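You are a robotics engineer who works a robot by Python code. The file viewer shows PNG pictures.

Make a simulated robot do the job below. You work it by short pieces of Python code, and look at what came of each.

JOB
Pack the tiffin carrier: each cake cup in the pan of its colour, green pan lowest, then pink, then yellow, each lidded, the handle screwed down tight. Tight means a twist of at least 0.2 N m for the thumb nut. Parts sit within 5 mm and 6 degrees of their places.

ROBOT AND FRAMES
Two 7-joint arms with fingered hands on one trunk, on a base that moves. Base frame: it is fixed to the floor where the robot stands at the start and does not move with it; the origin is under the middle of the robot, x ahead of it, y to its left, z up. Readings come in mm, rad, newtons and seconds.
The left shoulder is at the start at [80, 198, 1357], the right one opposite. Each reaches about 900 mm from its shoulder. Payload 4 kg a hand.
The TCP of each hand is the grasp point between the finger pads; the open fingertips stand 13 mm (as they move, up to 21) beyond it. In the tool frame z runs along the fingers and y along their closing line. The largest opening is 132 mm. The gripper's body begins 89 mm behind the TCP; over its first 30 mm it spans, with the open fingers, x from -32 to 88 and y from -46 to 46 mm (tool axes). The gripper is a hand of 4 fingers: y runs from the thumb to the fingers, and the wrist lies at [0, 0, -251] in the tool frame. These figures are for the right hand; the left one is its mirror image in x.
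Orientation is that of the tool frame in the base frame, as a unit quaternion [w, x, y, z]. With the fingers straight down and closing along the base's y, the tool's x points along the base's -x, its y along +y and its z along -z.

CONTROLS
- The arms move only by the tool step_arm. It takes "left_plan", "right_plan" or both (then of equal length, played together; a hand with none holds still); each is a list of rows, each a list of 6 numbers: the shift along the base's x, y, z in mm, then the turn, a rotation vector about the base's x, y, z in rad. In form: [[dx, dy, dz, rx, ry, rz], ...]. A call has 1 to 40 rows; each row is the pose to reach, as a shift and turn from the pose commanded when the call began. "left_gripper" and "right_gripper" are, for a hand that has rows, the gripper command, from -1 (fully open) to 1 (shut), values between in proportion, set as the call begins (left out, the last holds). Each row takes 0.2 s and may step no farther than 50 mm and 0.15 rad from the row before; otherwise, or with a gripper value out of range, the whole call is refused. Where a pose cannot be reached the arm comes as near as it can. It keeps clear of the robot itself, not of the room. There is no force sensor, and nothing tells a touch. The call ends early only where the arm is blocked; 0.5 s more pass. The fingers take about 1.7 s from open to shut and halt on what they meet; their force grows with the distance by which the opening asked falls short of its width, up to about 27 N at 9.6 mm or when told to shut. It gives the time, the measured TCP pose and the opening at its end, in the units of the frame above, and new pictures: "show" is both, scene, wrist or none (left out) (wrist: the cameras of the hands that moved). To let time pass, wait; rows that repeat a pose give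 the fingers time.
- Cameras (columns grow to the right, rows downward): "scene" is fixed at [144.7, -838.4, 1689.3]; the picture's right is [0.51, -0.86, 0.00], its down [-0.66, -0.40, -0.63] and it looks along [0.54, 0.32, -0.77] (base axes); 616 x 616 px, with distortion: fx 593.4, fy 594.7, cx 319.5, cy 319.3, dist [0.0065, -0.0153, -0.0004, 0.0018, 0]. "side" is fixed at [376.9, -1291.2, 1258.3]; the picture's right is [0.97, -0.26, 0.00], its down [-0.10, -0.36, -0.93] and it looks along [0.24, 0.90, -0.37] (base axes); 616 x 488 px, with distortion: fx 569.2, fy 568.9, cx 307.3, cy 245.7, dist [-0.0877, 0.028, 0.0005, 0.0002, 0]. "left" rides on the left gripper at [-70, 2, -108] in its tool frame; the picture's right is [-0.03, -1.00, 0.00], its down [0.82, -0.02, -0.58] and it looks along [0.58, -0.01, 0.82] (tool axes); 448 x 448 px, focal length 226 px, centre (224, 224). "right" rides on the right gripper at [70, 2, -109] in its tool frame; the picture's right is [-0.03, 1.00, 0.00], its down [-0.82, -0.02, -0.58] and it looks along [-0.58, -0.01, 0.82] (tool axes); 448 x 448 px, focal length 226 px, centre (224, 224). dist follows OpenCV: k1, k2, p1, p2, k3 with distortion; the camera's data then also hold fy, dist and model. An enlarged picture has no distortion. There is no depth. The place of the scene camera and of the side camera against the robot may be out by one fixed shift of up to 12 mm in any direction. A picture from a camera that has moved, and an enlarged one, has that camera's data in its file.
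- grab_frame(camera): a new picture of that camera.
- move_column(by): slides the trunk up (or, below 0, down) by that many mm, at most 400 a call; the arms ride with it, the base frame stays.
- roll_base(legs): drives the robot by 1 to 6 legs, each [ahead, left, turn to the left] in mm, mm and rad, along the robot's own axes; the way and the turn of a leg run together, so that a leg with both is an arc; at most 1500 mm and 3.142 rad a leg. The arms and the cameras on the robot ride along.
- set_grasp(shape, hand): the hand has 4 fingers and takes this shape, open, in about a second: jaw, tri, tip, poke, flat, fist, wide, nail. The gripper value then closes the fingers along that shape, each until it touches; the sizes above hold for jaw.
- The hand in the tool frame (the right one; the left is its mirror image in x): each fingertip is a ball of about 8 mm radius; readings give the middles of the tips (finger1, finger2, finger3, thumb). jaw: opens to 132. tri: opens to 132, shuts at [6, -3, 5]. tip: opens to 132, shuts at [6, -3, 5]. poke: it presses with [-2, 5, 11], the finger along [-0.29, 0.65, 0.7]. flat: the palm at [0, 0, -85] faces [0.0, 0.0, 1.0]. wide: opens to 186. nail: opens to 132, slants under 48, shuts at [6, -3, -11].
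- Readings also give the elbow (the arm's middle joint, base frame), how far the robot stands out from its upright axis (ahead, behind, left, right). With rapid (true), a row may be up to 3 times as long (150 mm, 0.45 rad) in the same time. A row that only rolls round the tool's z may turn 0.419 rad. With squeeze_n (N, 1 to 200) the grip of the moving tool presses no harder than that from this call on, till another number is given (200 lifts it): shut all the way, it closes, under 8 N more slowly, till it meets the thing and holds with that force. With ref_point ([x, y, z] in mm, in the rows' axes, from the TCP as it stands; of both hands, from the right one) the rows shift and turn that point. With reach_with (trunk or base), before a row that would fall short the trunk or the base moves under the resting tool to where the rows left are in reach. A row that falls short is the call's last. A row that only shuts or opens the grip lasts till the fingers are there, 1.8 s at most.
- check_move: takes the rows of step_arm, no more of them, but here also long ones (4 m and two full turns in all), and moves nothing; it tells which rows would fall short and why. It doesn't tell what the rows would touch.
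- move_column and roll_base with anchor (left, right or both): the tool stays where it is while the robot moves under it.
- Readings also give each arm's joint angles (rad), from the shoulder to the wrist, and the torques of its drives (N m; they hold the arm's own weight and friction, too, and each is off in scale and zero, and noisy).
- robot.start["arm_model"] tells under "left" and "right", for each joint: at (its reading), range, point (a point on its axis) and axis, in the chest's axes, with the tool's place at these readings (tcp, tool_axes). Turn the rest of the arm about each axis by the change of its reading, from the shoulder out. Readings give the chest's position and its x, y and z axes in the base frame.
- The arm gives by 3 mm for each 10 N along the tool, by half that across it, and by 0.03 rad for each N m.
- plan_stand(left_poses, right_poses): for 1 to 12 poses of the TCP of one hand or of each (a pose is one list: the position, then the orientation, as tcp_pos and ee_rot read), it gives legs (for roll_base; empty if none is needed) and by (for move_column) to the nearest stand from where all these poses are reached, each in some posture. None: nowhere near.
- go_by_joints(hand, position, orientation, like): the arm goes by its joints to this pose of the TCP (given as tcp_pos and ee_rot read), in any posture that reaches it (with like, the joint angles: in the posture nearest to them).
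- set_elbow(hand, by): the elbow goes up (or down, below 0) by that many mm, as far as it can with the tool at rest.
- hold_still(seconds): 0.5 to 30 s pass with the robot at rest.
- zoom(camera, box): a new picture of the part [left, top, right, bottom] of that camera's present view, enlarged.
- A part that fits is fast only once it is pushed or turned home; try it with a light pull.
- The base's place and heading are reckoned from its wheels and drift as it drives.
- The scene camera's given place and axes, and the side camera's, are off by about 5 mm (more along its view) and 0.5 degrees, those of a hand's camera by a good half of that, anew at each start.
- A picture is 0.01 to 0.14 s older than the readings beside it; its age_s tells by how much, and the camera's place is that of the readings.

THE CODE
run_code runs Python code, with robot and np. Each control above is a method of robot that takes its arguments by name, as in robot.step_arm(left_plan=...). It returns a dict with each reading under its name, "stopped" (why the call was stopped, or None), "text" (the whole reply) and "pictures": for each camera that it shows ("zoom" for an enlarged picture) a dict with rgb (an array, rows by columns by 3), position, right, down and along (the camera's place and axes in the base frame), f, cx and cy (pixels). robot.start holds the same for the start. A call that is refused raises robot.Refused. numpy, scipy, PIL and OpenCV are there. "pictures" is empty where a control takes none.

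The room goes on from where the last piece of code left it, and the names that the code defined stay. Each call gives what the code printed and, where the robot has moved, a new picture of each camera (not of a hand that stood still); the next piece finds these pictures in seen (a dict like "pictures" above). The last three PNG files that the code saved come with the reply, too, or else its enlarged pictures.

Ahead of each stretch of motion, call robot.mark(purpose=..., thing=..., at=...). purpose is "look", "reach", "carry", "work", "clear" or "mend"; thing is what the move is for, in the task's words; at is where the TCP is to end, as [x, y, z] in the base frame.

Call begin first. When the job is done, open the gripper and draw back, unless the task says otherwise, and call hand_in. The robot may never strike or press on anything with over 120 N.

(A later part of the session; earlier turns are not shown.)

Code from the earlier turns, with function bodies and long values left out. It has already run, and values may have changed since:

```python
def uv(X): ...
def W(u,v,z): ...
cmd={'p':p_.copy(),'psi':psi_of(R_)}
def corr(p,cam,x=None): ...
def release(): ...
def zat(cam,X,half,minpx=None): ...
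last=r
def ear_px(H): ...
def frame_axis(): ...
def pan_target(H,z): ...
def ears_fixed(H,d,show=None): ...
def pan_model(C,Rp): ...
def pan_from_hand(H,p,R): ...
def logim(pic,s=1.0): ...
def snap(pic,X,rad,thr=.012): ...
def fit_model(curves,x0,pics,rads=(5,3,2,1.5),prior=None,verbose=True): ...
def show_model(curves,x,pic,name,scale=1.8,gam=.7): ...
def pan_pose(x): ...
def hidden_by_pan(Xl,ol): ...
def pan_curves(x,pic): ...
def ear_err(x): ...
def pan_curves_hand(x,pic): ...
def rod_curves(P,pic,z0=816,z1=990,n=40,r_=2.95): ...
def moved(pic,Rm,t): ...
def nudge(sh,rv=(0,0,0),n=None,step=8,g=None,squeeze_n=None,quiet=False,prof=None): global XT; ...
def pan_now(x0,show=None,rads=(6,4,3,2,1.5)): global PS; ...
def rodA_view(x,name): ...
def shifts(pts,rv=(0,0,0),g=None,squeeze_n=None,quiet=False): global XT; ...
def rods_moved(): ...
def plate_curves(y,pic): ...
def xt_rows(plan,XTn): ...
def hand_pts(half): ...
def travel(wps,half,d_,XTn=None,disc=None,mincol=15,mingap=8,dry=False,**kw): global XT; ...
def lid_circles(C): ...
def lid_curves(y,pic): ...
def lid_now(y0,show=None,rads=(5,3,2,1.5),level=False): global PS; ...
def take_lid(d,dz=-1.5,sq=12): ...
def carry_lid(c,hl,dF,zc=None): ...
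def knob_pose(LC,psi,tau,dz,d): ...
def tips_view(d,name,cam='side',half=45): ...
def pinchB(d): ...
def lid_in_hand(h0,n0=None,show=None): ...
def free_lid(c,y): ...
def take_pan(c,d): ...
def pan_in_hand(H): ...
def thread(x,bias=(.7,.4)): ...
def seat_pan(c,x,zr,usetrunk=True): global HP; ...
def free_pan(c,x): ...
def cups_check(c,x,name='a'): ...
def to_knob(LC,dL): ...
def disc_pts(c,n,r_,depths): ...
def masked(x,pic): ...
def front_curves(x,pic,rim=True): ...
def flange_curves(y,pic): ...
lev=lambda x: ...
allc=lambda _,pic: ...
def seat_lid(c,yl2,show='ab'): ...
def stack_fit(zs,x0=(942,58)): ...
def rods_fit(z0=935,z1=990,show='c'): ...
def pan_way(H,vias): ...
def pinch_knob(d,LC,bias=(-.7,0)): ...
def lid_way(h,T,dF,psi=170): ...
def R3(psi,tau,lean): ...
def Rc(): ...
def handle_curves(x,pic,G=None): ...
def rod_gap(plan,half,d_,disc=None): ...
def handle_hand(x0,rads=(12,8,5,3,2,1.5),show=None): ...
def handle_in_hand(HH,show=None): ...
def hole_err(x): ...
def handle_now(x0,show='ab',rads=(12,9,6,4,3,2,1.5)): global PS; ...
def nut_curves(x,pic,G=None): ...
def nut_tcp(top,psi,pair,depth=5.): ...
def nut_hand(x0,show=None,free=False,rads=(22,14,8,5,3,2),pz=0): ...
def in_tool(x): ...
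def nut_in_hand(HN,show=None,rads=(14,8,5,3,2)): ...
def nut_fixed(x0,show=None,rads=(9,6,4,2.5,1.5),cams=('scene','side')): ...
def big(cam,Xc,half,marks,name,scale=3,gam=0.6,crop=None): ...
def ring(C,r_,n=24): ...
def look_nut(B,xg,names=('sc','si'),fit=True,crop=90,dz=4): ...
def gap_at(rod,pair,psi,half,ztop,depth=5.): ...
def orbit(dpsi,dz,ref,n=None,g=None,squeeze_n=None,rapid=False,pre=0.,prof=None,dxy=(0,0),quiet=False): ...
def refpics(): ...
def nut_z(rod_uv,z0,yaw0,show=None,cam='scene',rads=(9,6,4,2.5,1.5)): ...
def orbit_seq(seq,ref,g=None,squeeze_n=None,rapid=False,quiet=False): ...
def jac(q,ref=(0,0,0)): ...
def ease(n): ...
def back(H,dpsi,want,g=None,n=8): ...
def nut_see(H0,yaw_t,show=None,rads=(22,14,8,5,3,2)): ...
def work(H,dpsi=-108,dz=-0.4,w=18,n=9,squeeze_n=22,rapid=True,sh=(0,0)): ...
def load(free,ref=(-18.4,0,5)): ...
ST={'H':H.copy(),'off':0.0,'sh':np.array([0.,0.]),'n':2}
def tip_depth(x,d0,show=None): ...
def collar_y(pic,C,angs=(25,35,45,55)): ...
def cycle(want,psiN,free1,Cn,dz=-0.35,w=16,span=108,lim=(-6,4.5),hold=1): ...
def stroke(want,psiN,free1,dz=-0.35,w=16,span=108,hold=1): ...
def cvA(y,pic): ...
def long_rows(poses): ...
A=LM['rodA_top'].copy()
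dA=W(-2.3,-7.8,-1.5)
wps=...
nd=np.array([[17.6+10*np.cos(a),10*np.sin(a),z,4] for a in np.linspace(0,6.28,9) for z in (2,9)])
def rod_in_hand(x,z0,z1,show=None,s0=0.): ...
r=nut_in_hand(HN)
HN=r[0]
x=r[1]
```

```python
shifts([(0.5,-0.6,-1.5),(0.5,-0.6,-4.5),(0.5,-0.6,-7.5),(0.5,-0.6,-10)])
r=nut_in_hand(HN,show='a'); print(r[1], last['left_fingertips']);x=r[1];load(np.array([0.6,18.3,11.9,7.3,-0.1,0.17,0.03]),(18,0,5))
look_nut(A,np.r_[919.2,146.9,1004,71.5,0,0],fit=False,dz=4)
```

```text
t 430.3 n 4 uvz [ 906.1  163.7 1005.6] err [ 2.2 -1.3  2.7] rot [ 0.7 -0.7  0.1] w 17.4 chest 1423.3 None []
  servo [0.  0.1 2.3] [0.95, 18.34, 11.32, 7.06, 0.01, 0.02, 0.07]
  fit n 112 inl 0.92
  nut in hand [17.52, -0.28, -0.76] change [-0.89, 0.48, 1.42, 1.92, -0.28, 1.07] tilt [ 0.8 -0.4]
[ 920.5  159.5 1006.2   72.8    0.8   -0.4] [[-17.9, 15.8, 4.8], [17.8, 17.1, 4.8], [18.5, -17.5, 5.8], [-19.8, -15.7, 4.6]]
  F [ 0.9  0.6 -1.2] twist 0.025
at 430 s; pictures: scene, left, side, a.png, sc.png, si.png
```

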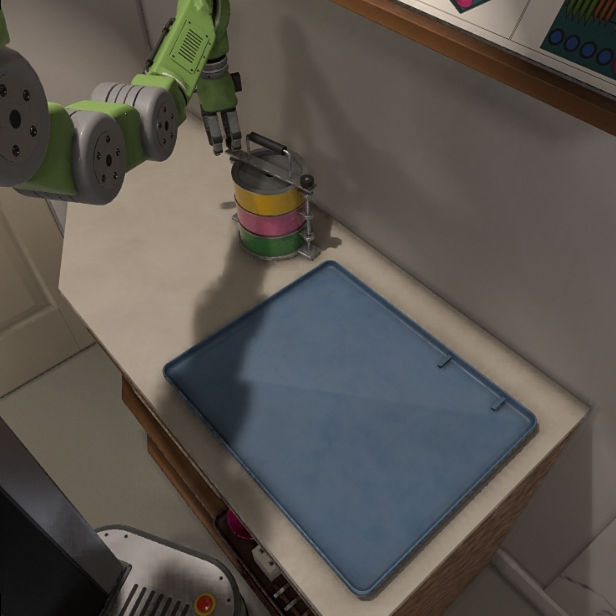

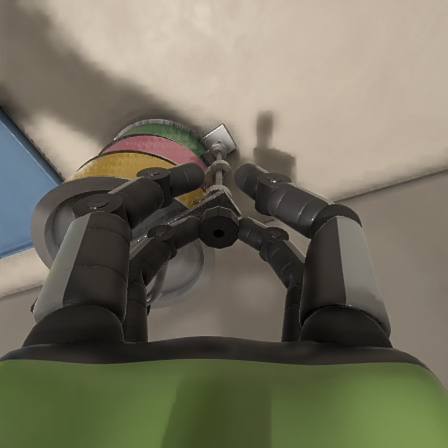

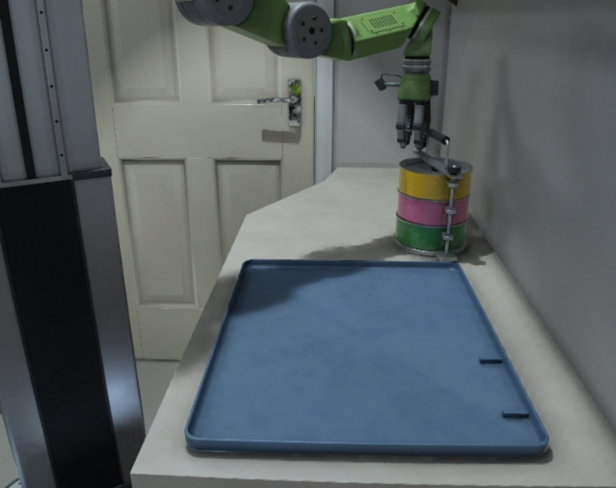

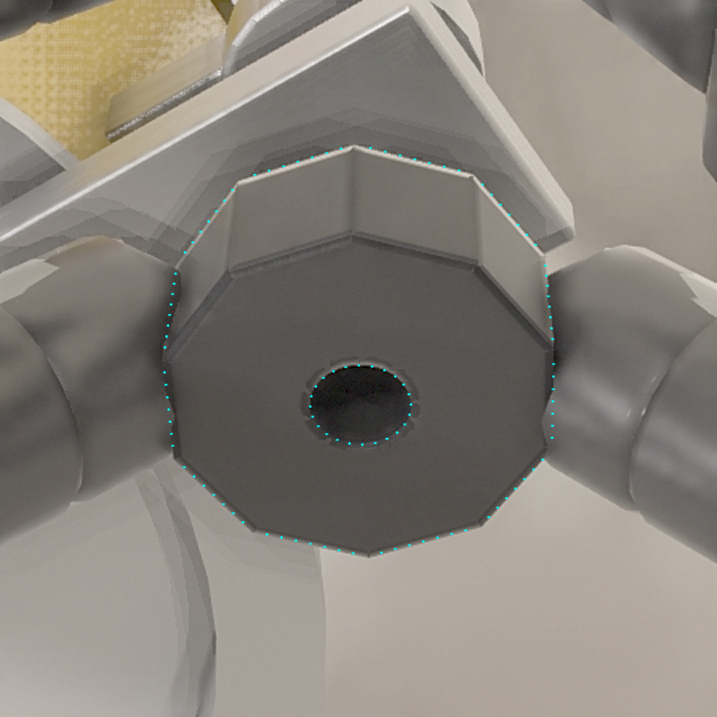

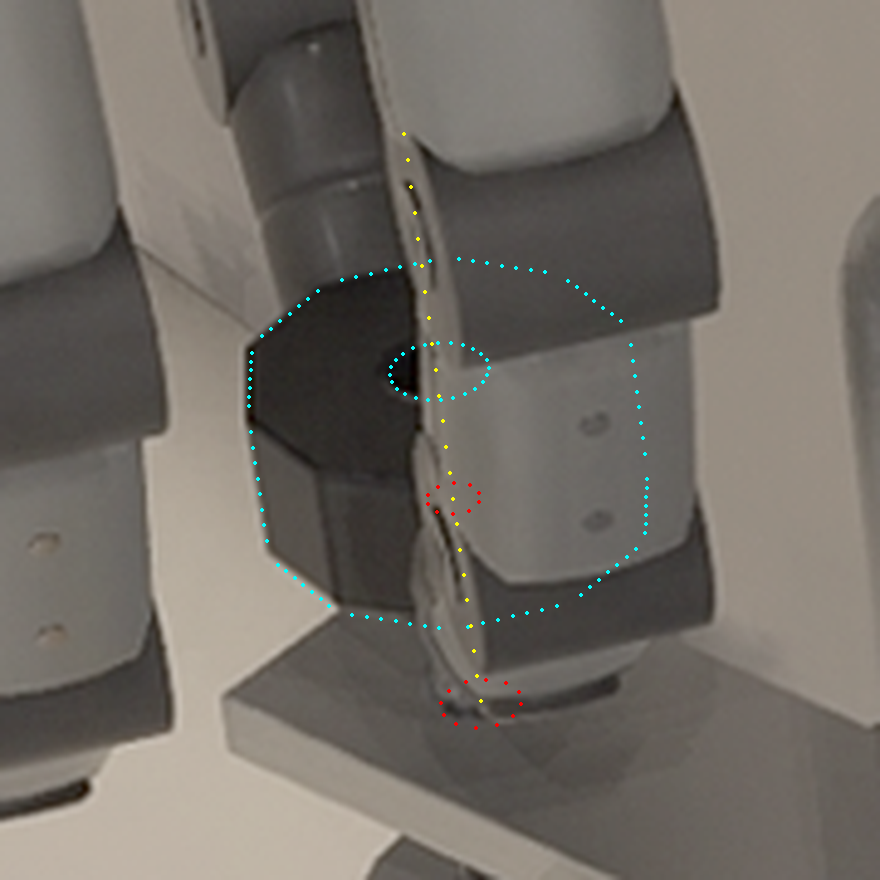

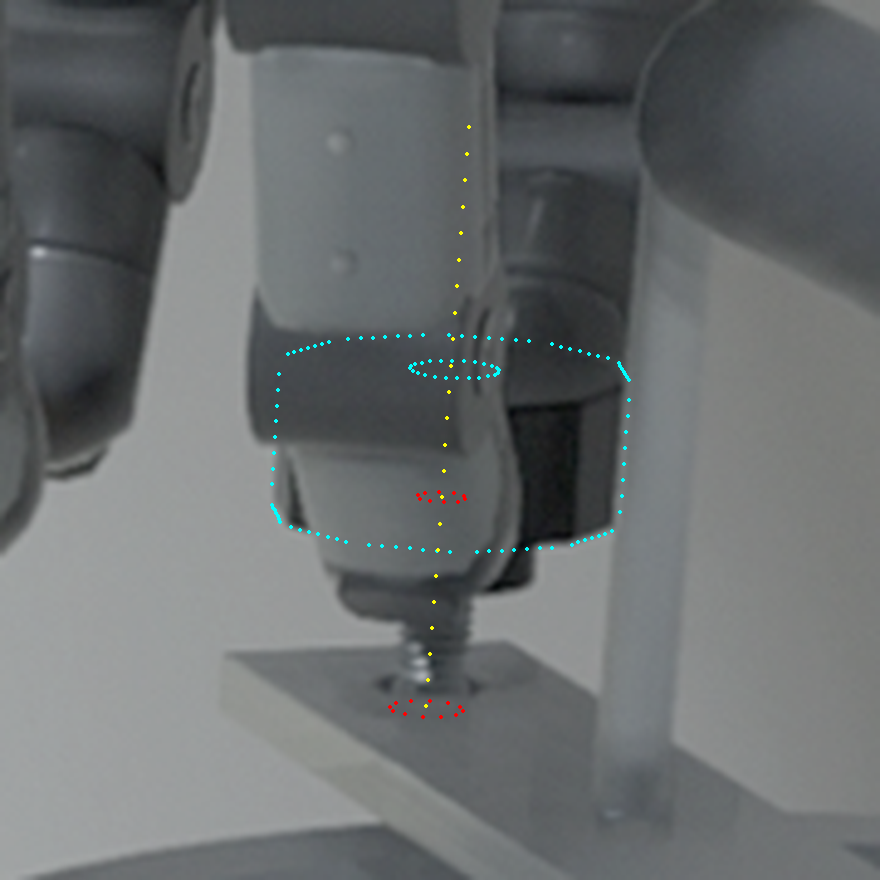

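```python
HN=r[0]
shifts([(-0.3,-0.2,-3),(-0.4,-0.3,-5.5),(-0.4,-0.3,-6.8)])
r=nut_in_hand(HN,show='a'); print(r[1], last['left_fingertips']);x=r[1];FA0=np.array([0.6,18.3,11.9,7.3,-0.1,0.17,0.03]);load(FA0,(18,0,5))
look_nut(A,np.r_[919.2,146.9,998.4,71.5,0,0],fit=False,dz=4)
```

```text
t 431.2 n 3 uvz [905.2 164.  998.8] err [ 1.7 -0.9  0.3] rot [ 0.8 -0.7  0.1] w 17.5 chest 1423.3 None []
  servo [0.4 0.3 0.1] [1.4, 18.3, 10.48, 6.71, -0.39, -0.13, 0.08]
  fit n 112 inl 0.88
  nut in hand [17.78, -0.16, -0.92] change [0.2, -0.21, 0.17, 0.42, -0.12, 0.81] tilt [0.5 0.3]
[920.6 159.2 999.7  73.1   0.5   0.3] [[-17.9, 15.8, 4.8], [17.8, 17.1, 4.8], [18.2, -16.8, 5.7], [-19.8, -15.7, 4.6]]
  F [ 0.1  1.5 -2. ] twist 0.024
at 431 s; pictures: scene, left, side, a.png, sc.png, si.png
```

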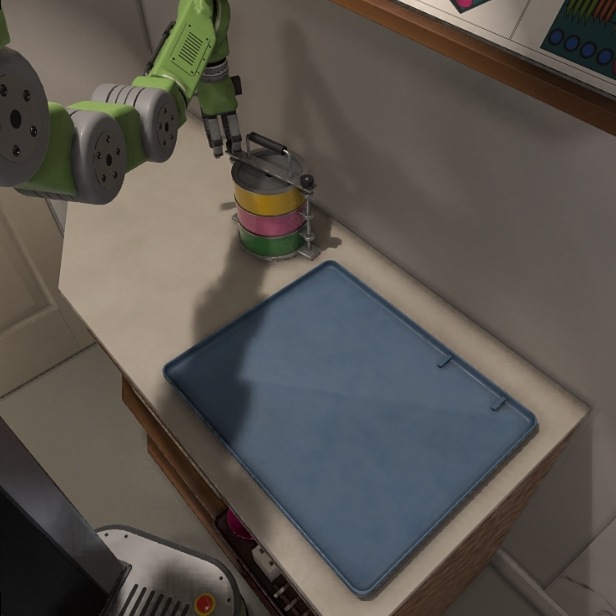

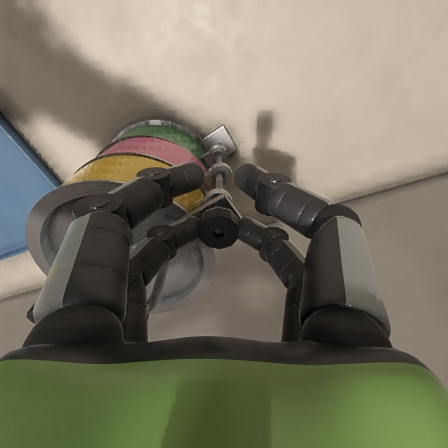

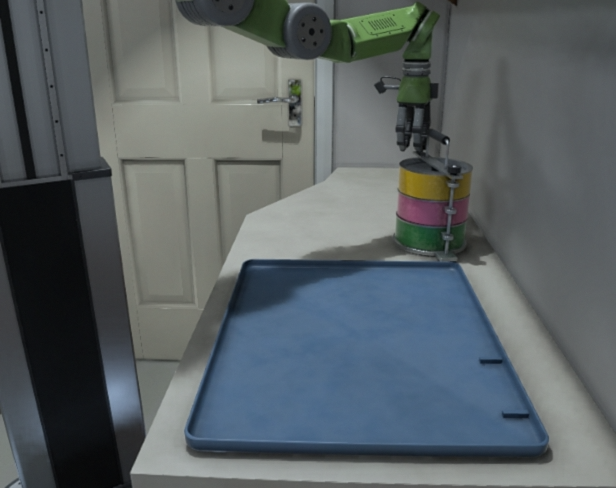

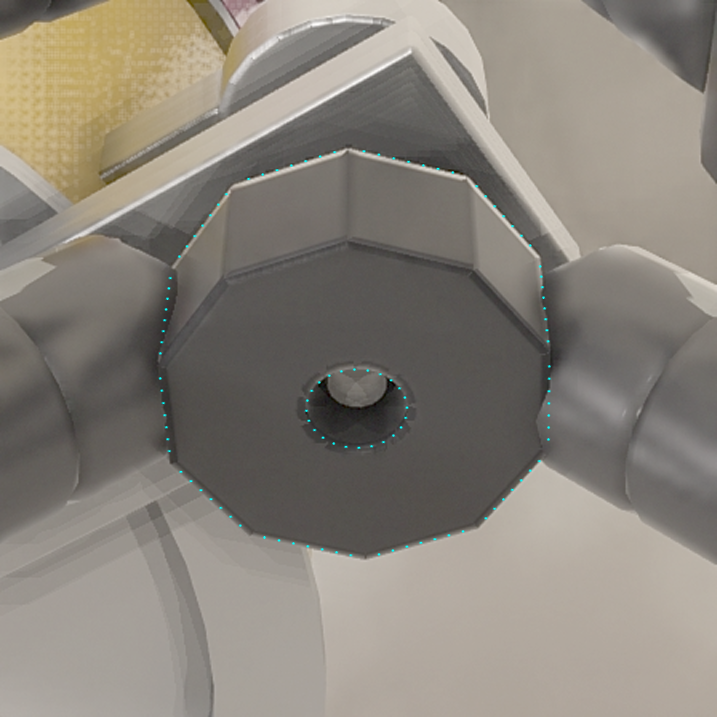

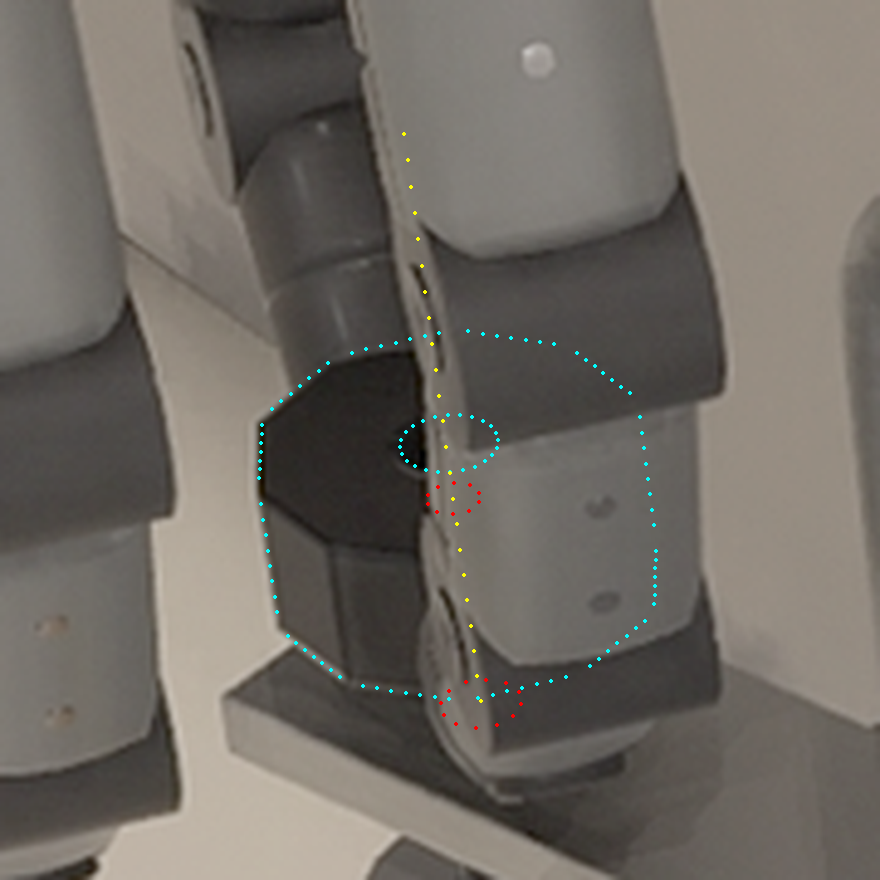

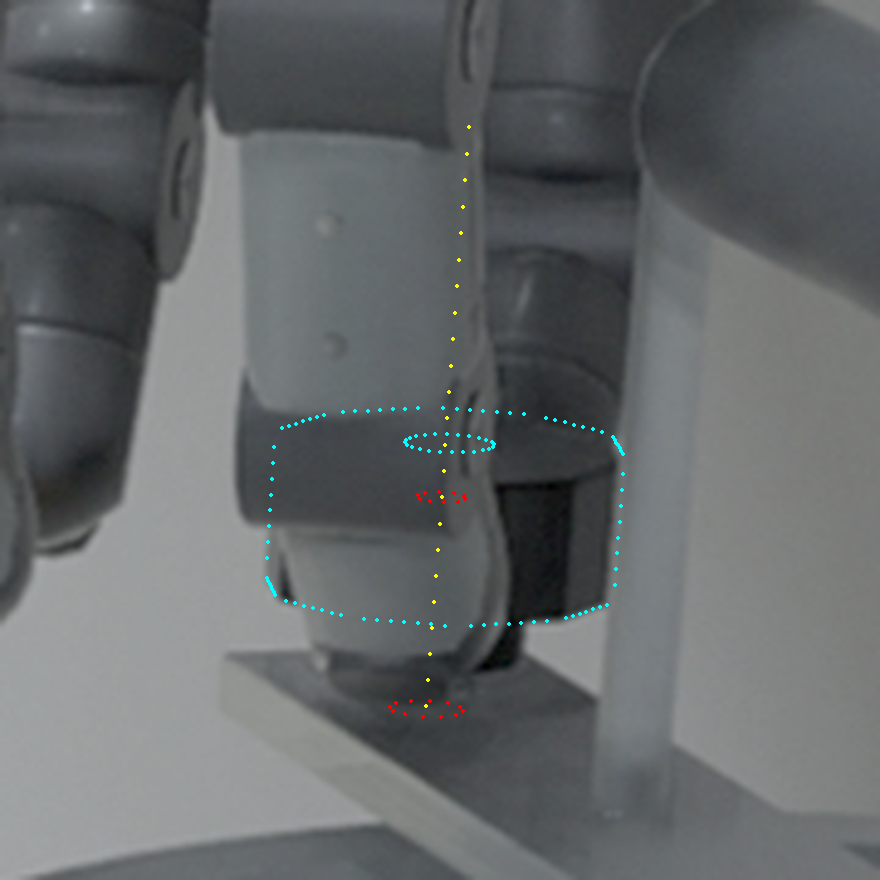

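```python
def load(free=None,ref=(-18.4,0,5)):
    J=jac(np.array(last['left_joint angles']),ref);dt=np.array(last['left_joint torques'])-np.array([0.6,0,0,0,-0.05,0.13,0.055])
    i=[0,4,5];wt=np.array([1,2,2.]);F=np.linalg.lstsq(J[:2,i].T*wt[:,None],dt[i]*wt,rcond=None)[0];tw=float(dt[6]-J[:2,6]@F)
    print('  F',F.round(1),'twist',round(tw,3),last['left_joint torques']);ST['tw']=tw;return F
HN=r[0];H=HN[0].copy()
robot.mark(purpose='work',thing='second thumb nut',at=[float(v) for v in nut_tcp(np.r_[A[:2],998],48.4,'B')-dA])
seq=[(-111.6*f,0,-0.8*f,-0.6*f) for f in ease(11)]
orbit_seq(seq,H,rapid=True)
H1,off1,x=nut_see(H,3-90,'a');load(None,(18,0,5))
ST.update(H=H,off=3.1,off1=off1,n=1,sh=np.array([0.,0.]))
print(tip_depth(x,2.5).round(2))
look_nut(A,np.r_[919.2,146.9,998.0,x[3],0,0],fit=False,dz=4)
```

```text
t 433.8 n 11 uvz [933.2 169.6 999.3] err [ 0.9 -2.3  1.3] rot [-1.3 -0.5 -0.2] w 17.5 chest 1423.3 None []
  servo [1.5 0.1 0.3] [0.11, 18.37, 10.3, 5.57, 0.16, 0.31, 0.0] [[-17.9, 15.8, 4.8], [17.8, 17.1, 4.8], [18.2, -16.8, 5.7], [-19.8, -15.7, 4.6]] psi 48.400000000000006
  fit n 112 inl 0.84
  nut [922.3 158.8 999.9 -37.8] in tool [17.4 -0.1 -1.3] flats off 3.8 psi 48.4
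  F [ 0.2 -0.9] twist -0.068 [0.11, 18.37, 10.3, 5.57, 0.16, 0.31, 0.0]
  fit n 75 inl 0.67
[ 2.6  0.2  1.9  0.3 -0.2  3.6]
at 434 s; pictures: scene, left, side, a.png, sc.png, si.png
```

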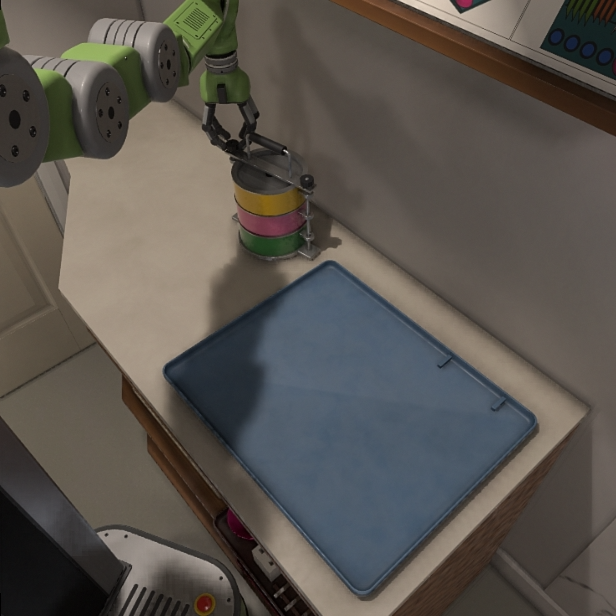

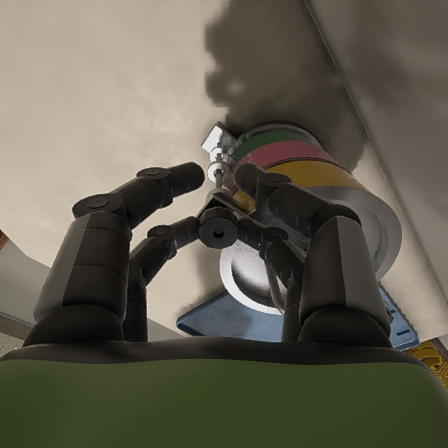

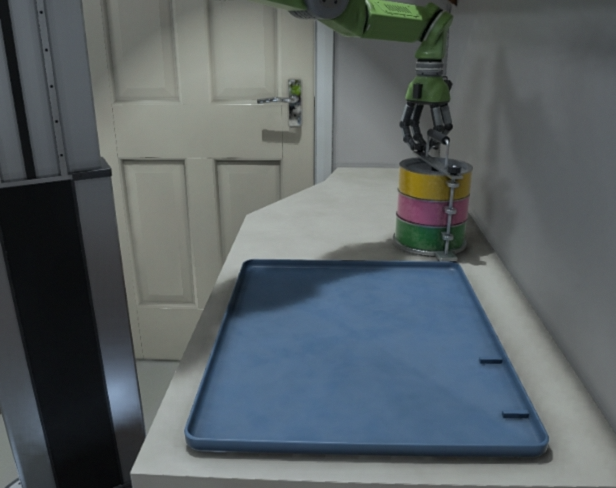

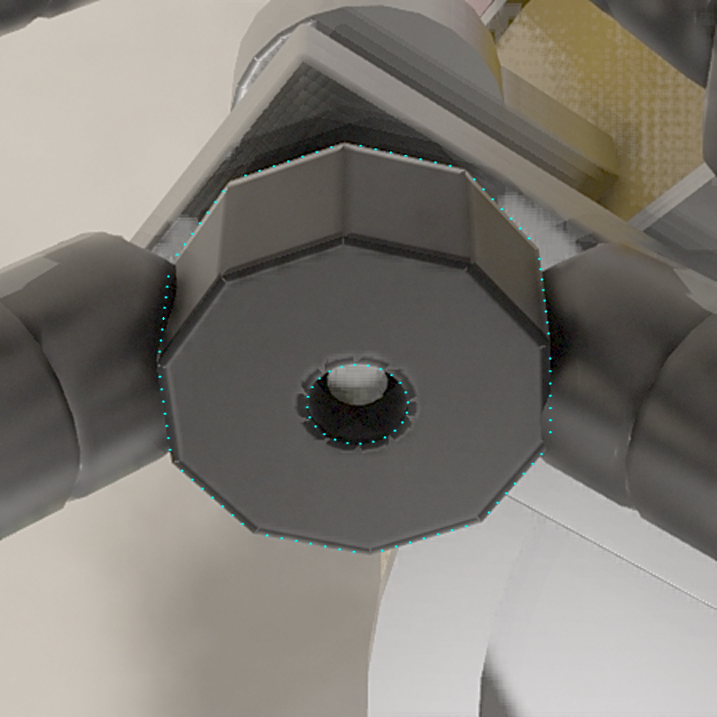

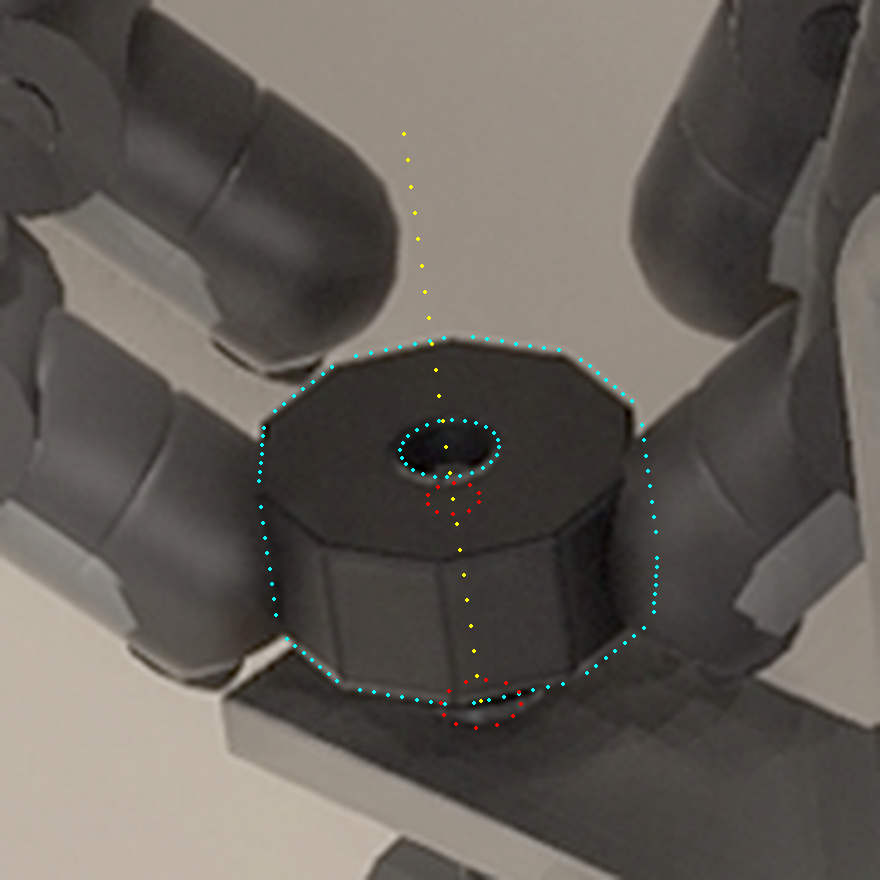

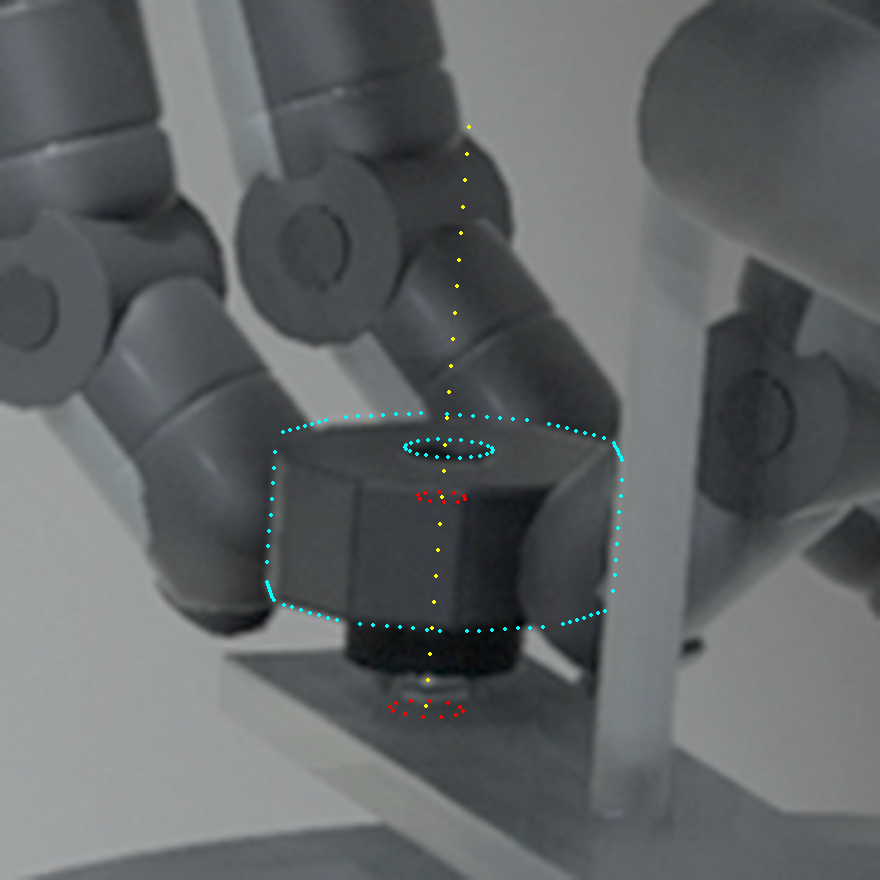

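```python
CA=W(919.1,146.9,985)
def colA(): return collar_y(corr(zat('side',CA,32),'side'),CA,(-30,-10,10,30))
def cycle(want,psiN,col,dz=-0.3,w=16,span=108,lim=(-6,4.5),hold=1,go=True):
    """open, swing back to the flats next to psiN, pinch, turn clockwise"""
    H=ST['H'];e=H-np.array(want);e[2]=np.clip(e[2],-2,1)
    fl=cmd['psi']+ST['off1'];fl=psiN+(fl-psiN+18)%36-18
    if fl-psiN>lim[1]+6: fl-=36
    psi0=min(fl,psiN+lim[1]);dpsi=psi0-cmd['psi'];Re=R3(psi0,0,0);sh=uv(Re@(0.7*e))-np.r_[ST['sh'],0]
    seq=[(0,0,0,0)]+[(dpsi*f,*(sh*f)) for f in ease(8)]
    orbit_seq(seq,H,g=1-35/93,rapid=True,quiet=True)
    H,off,x=nut_see(want,fl-psi0-90);ST.update(H=H,off=off,open=True)
    if np.hypot(*(H-want)[:2])>2.0 or abs(off)>7 or abs(H[2]-want[2])>2: print('  off centre; stopping');return False
    if not go: return True
    ok=stroke(want,psiN,None,dz,w,span,hold);print('  collar',col());return ok
print(colA())
ST['H'][2]=-2.0
WB=np.array([17.7,0.0,0.2])
for i in range(3):
    if not cycle(WB,158.5,colA): print('check');break
look_nut(A,np.r_[919.2,146.9,997.1,-38,0,0],fit=False,dz=4)
```

```text
[981.75, 982.0, 982.05, 982.0]
  fit n 113 inl 0.85
  nut [920.6 157.7 998.5  75.9] in tool [17.3  0.1 -0.4] flats off 5.4 psi 160.5
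  fit n 112 inl 0.82
  nut [922.8 158.3 998.4 -41.4] in tool [17.2 -0.1 -1.1] flats off 3.6 psi 44.9
  F [-1.7 -1.1] twist -0.008 [0.74, 20.07, 11.9, 6.98, -0.05, 0.48, 0.04]
stroke 2 turn 115.2 t 440.0 stopped None tq7 0.04 tips [4.8, 17.8, -17.5, -8.5]
  collar [981.75, 982.0, 982.05, 981.65]
  fit n 113 inl 0.82
  nut [922.6 158.4 999.3  67.3] in tool [18.  -0.7  0.7] flats off 0.5 psi 156.7
  fit n 113 inl 0.8
  nut [922.9 157.7 998.5 -27.3] in tool [18.1 -0.1 -0.2] flats off 12.7 psi 50.1
  F [-1.9  0.3] twist -0.056 [1.51, 20.07, 11.78, 6.85, -0.35, 0.2, -0.03]
stroke 3 turn 106.7 t 447.0 stopped None tq7 -0.03 tips [15.4, 17.9, -17.8, -16.3]
  collar [981.4, 980.9, 980.95, 981.3]
check
at 447 s; pictures: scene, side, a.png, sc.png, si.png
```

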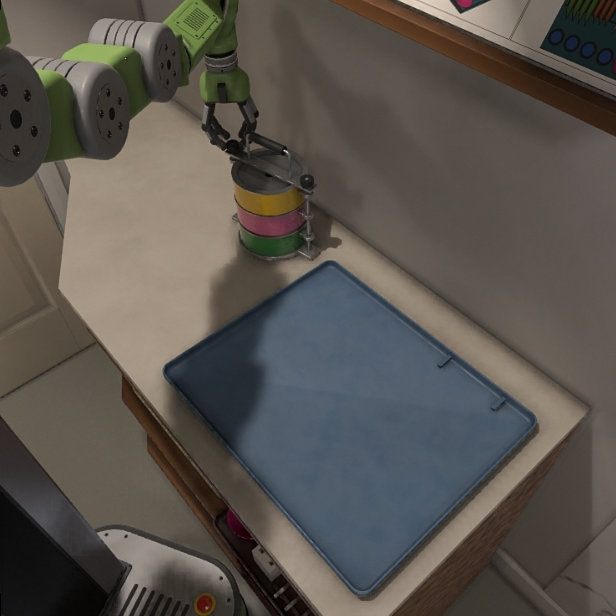

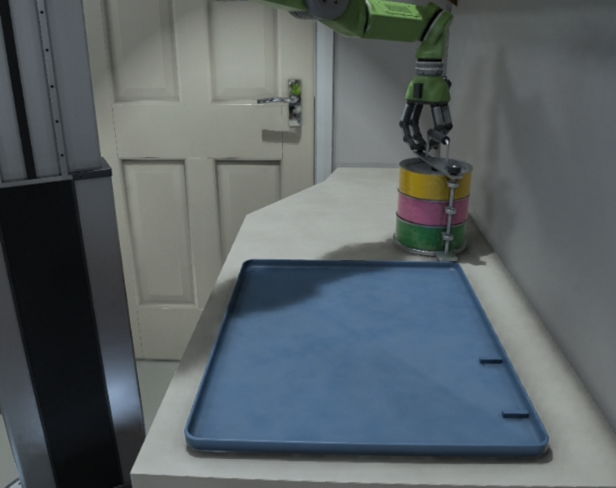

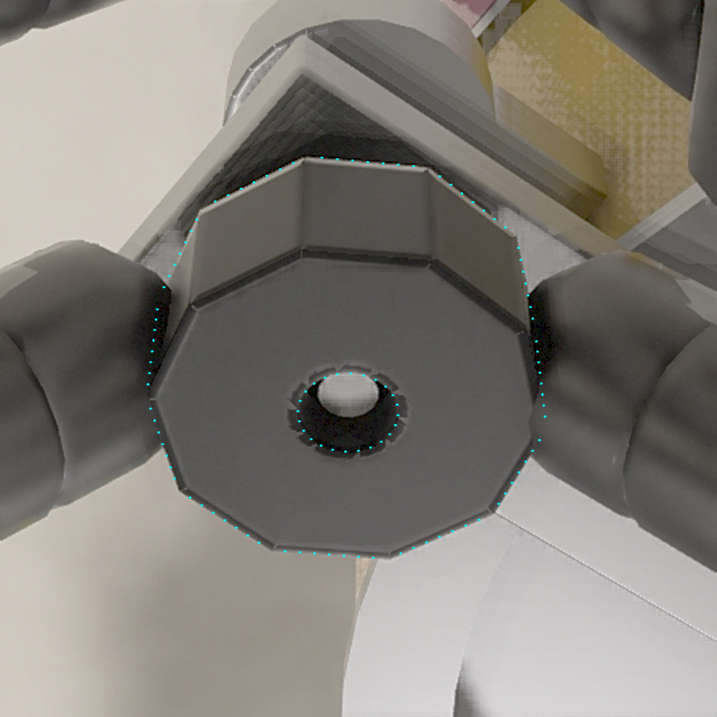

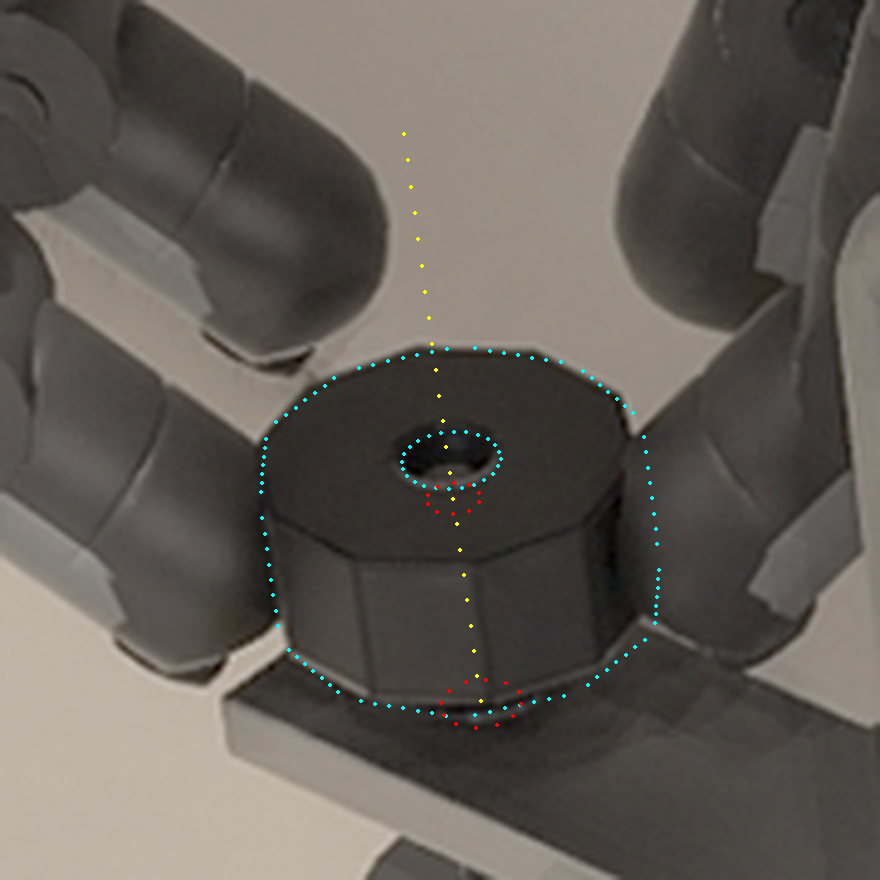

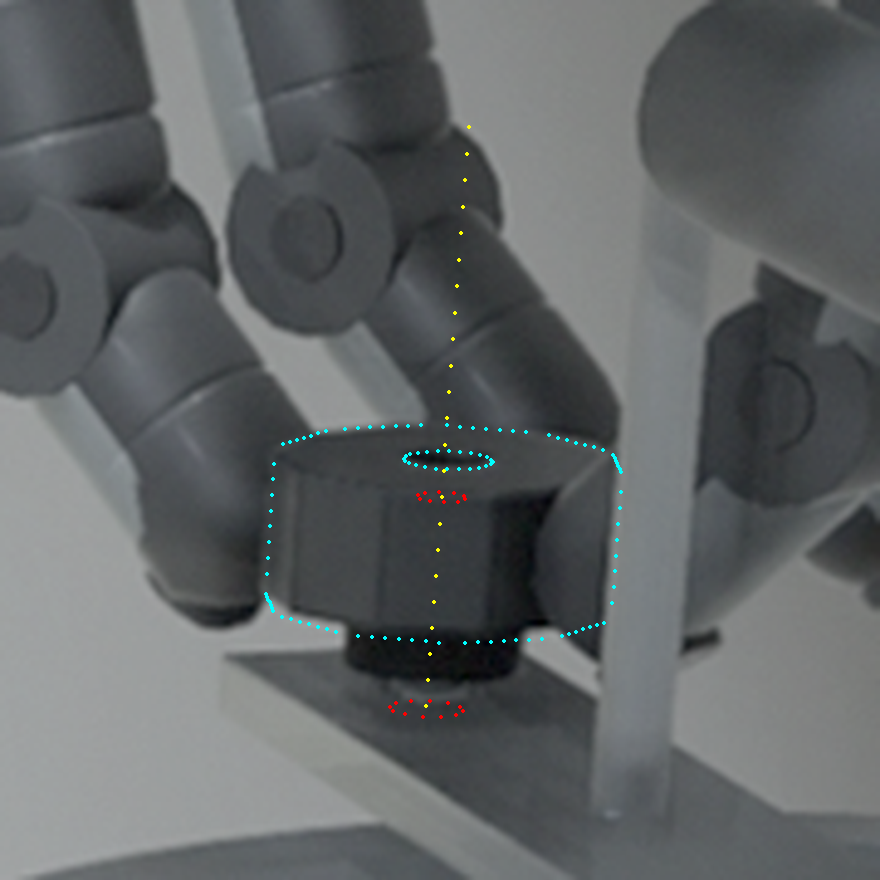

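```python
def stroke(want,psiN,free1,dz=-0.35,w=16,span=108,hold=1):
    H=ST['H'];off=ST['off'];d=(cmd['psi']+off-psiN+18)%36-18;turn=span+d
    if cmd['psi']-turn<psiN-span-7: turn-=36
    seq=[(0,0,0,0)]*(1+hold)+[(-turn*f,ST['sh'][0]*f,ST['sh'][1]*f,dz*f) for f in ease(9 if turn>90 else 8)]
    r_=orbit_seq(seq,H,g=1-w/93,rapid=True,squeeze_n=22,quiet=True)
    H1,off1,x=nut_see(H,off-90+3,'a');F=load(free1,(want[0],0,5));ST['n']+=1;ST.update(F=F,off1=off1,H1=H1,open=False,x=x)
    print('stroke',ST['n'],'turn',round(turn,1),'t',r_['time_s'],'stopped',r_['stopped'],'tips',[t[1] for t in r_['left_fingertips']])
    return np.hypot(*F[:2])<4.2 and np.hypot(*(H1-want)[:2])<2.4 and abs(off1-off)<13 and r_['stopped'] is None and ST['tw']>-0.14
ST['sh']=np.array([0.8,0.2])*0
for i in range(5):
    if not cycle(WB,158.5,colA,hold=2): print('check');break
look_nut(A,np.r_[919.2,146.9,996.1,ST['x'][3],0,0],fit=False,dz=4)
```

```text
fit n 113 inl 0.81
  nut [921.3 157.9 998.   45.3] in tool [17.4 -0.7  0.3] flats off 0.7 psi 134.6
  fit n 112 inl 0.84
  nut [922.8 158.3 997.6 -39.2] in tool [17.6 -0.7  0.6] flats off 1.0 psi 49.8
  F [-2.7  0.7] twist 0.0 [2.12, 18.4, 10.54, 6.1, -0.52, 0.15, 0.01]
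stroke 4 turn 84.8 t 453.3 stopped None tips [16.5, 18.0, -18.6, -15.5]
  collar [981.4, 980.9, 980.95, 981.25]
  fit n 113 inl 0.79
  nut [920.7 158.5 997.9  69. ] in tool [18.7  0.4  0.1] flats off 0.3 psi 158.7
  fit n 112 inl 0.82
  nut [922.6 157.5 998.3 -25.1] in tool [18.4  0.2  0.6] flats off 14.8 psi 50.1
  F [0.1 0.6] twist 0.02 [0.91, 19.92, 11.5, 6.98, -0.11, 0.0, 0.07]
stroke 5 turn 108.6 t 459.5 stopped None tips [15.4, 19.4, -18.4, -15.9]
  collar [981.05, 980.9, 980.95, 980.9]
check
at 459 s; pictures: scene, side, a.png, sc.png, si.png
```

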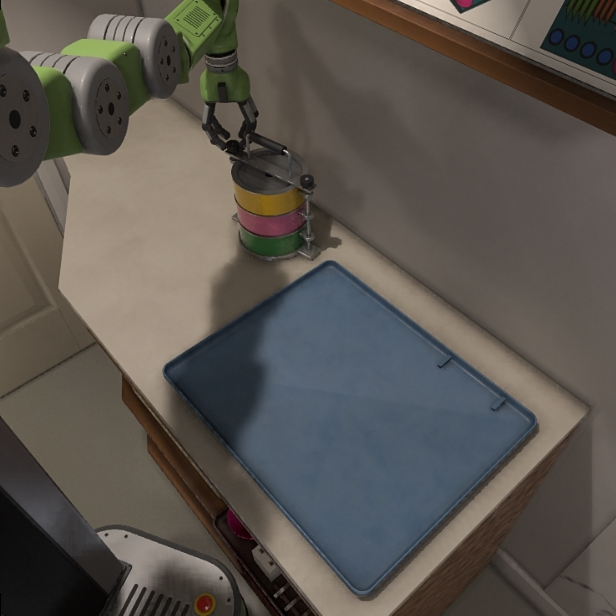

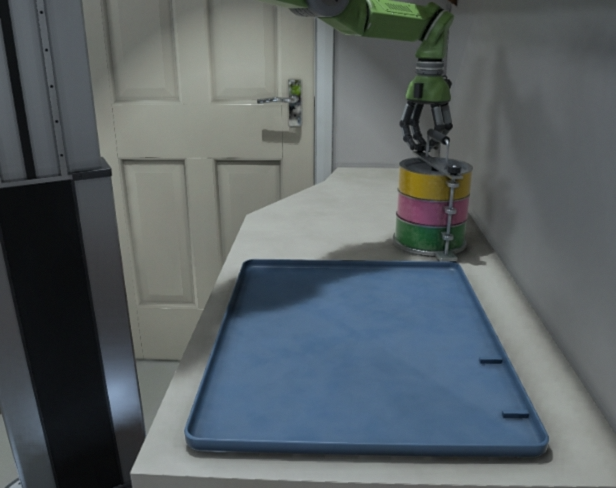

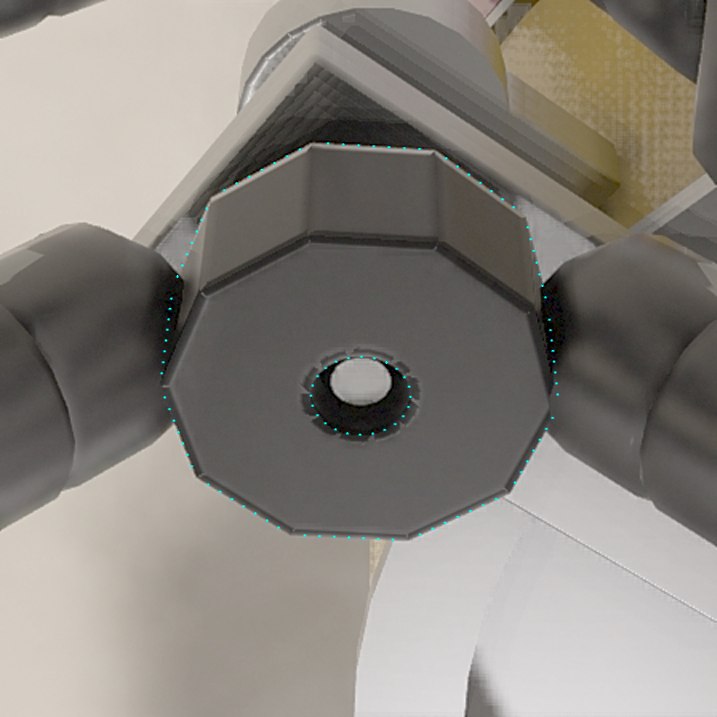

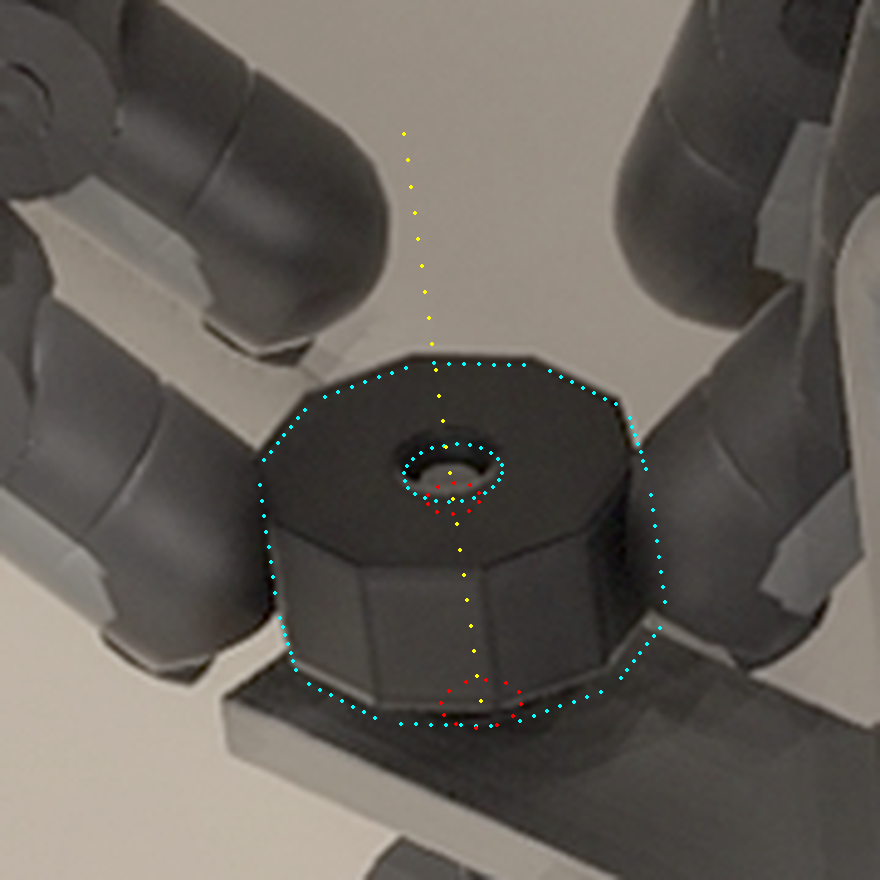

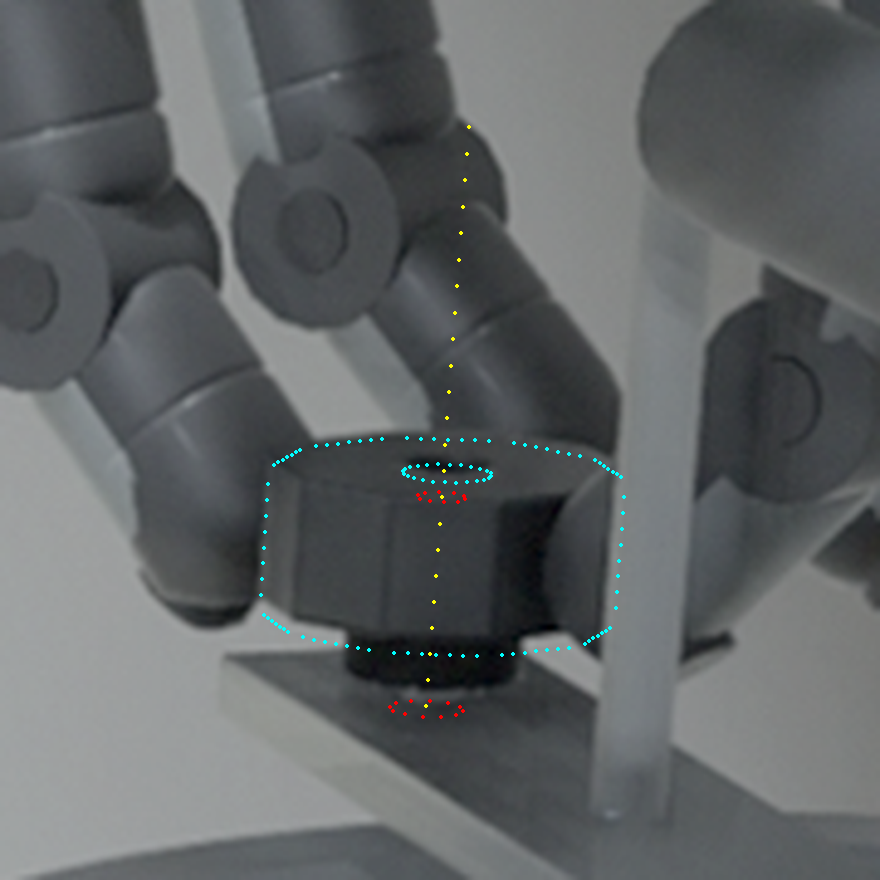

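```python
def stroke(want,psiN,free1,dz=-0.35,w=16,span=108,hold=1):
    H=ST['H'];off=ST['off'];d=(cmd['psi']+off-psiN+18)%36-18;turn=span+d
    if cmd['psi']-turn<psiN-span-7: turn-=36
    seq=[(0,0,0,0)]*(1+hold)+[(-turn*f,ST['sh'][0]*f,ST['sh'][1]*f,dz*f) for f in ease(9 if turn>90 else 8)]
    r_=orbit_seq(seq,H,g=1-w/93,rapid=True,squeeze_n=ST.get('sq',22),quiet=True)
    H1,off1,x=nut_see(H,off-90+3,'a');F=load(free1,(want[0],0,5));ST['n']+=1;ST.update(F=F,off1=off1,H1=H1,open=False,x=x)
    print('stroke',ST['n'],'turn',round(turn,1),'t',r_['time_s'],'stopped',r_['stopped'],'tips',[t[1] for t in r_['left_fingertips']])
    return np.hypot(*F[:2])<4.2 and np.hypot(*(H1-want)[:2])<2.4 and abs(off1-off)<13 and r_['stopped'] is None and ST['tw']>-0.14
ST['sq']=30
for i in range(3):
    if not cycle(WB,158.5,colA,w=10,hold=1): print('check');break
look_nut(A,np.r_[919.2,146.9,996.1,ST['x'][3],0,0],fit=False,dz=4)
```

```text
fit n 113 inl 0.7
  nut [921.2 158.5 997.5  47. ] in tool [17.2  0.1  0.7] flats off -0.2 psi 137.2
  fit n 112 inl 0.87
  nut [922.3 157.4 997.7 -39.7] in tool [17.6 -0.4 -0.1] flats off -0.3 psi 50.6
  F [-0.3  1.2] twist -0.017 [1.27, 21.2, 12.61, 7.42, -0.34, -0.1, 0.02]
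stroke 6 turn 86.3 t 465.0 stopped None tips [5.6, 17.1, -18.3, -6.6]
  collar [980.6, 980.9, 980.95, 980.9]
  fit n 113 inl 0.81
  nut [920.2 158.8 996.5  68.5] in tool [18.7 -0.1  0.1] flats off -0.1 psi 158.6
  fit n 112 inl 0.84
  nut [921.6 158.  998.3 -33.8] in tool [19.3  0.9 -3.2] flats off 5.5 psi 50.8
  F [1.8 0. ] twist -0.059 [0.09, 21.74, 13.09, 7.83, 0.3, 0.0, 0.02]
stroke 7 turn 107.8 t 475.3 stopped None tips [2.9, 17.9, -17.3, -7.3]
  collar [980.6, 980.55, 980.65, 980.55]
  fit n 113 inl 0.8
  nut [921.9 159.1 997.7  73.9] in tool [16.9 -0.5 -0.9] flats off 0.9 psi 163.0
  fit n 113 inl 0.82
  nut [923.7 157.9 997.5 -43.3] in tool [17.3 -0.7 -1.6] flats off -2.9 psi 49.6
  F [0.2 1.6] twist -0.02 [1.19, 23.32, 13.92, 8.73, -0.39, -0.23, 0.02]
stroke 8 turn 113.4 t 487.7 stopped None tips [2.9, 16.3, -19.2, -6.5]
  collar [980.25, 980.1, 980.2, 980.2]
at 491 s; pictures: scene, left, side, a.png, sc.png, si.png
```

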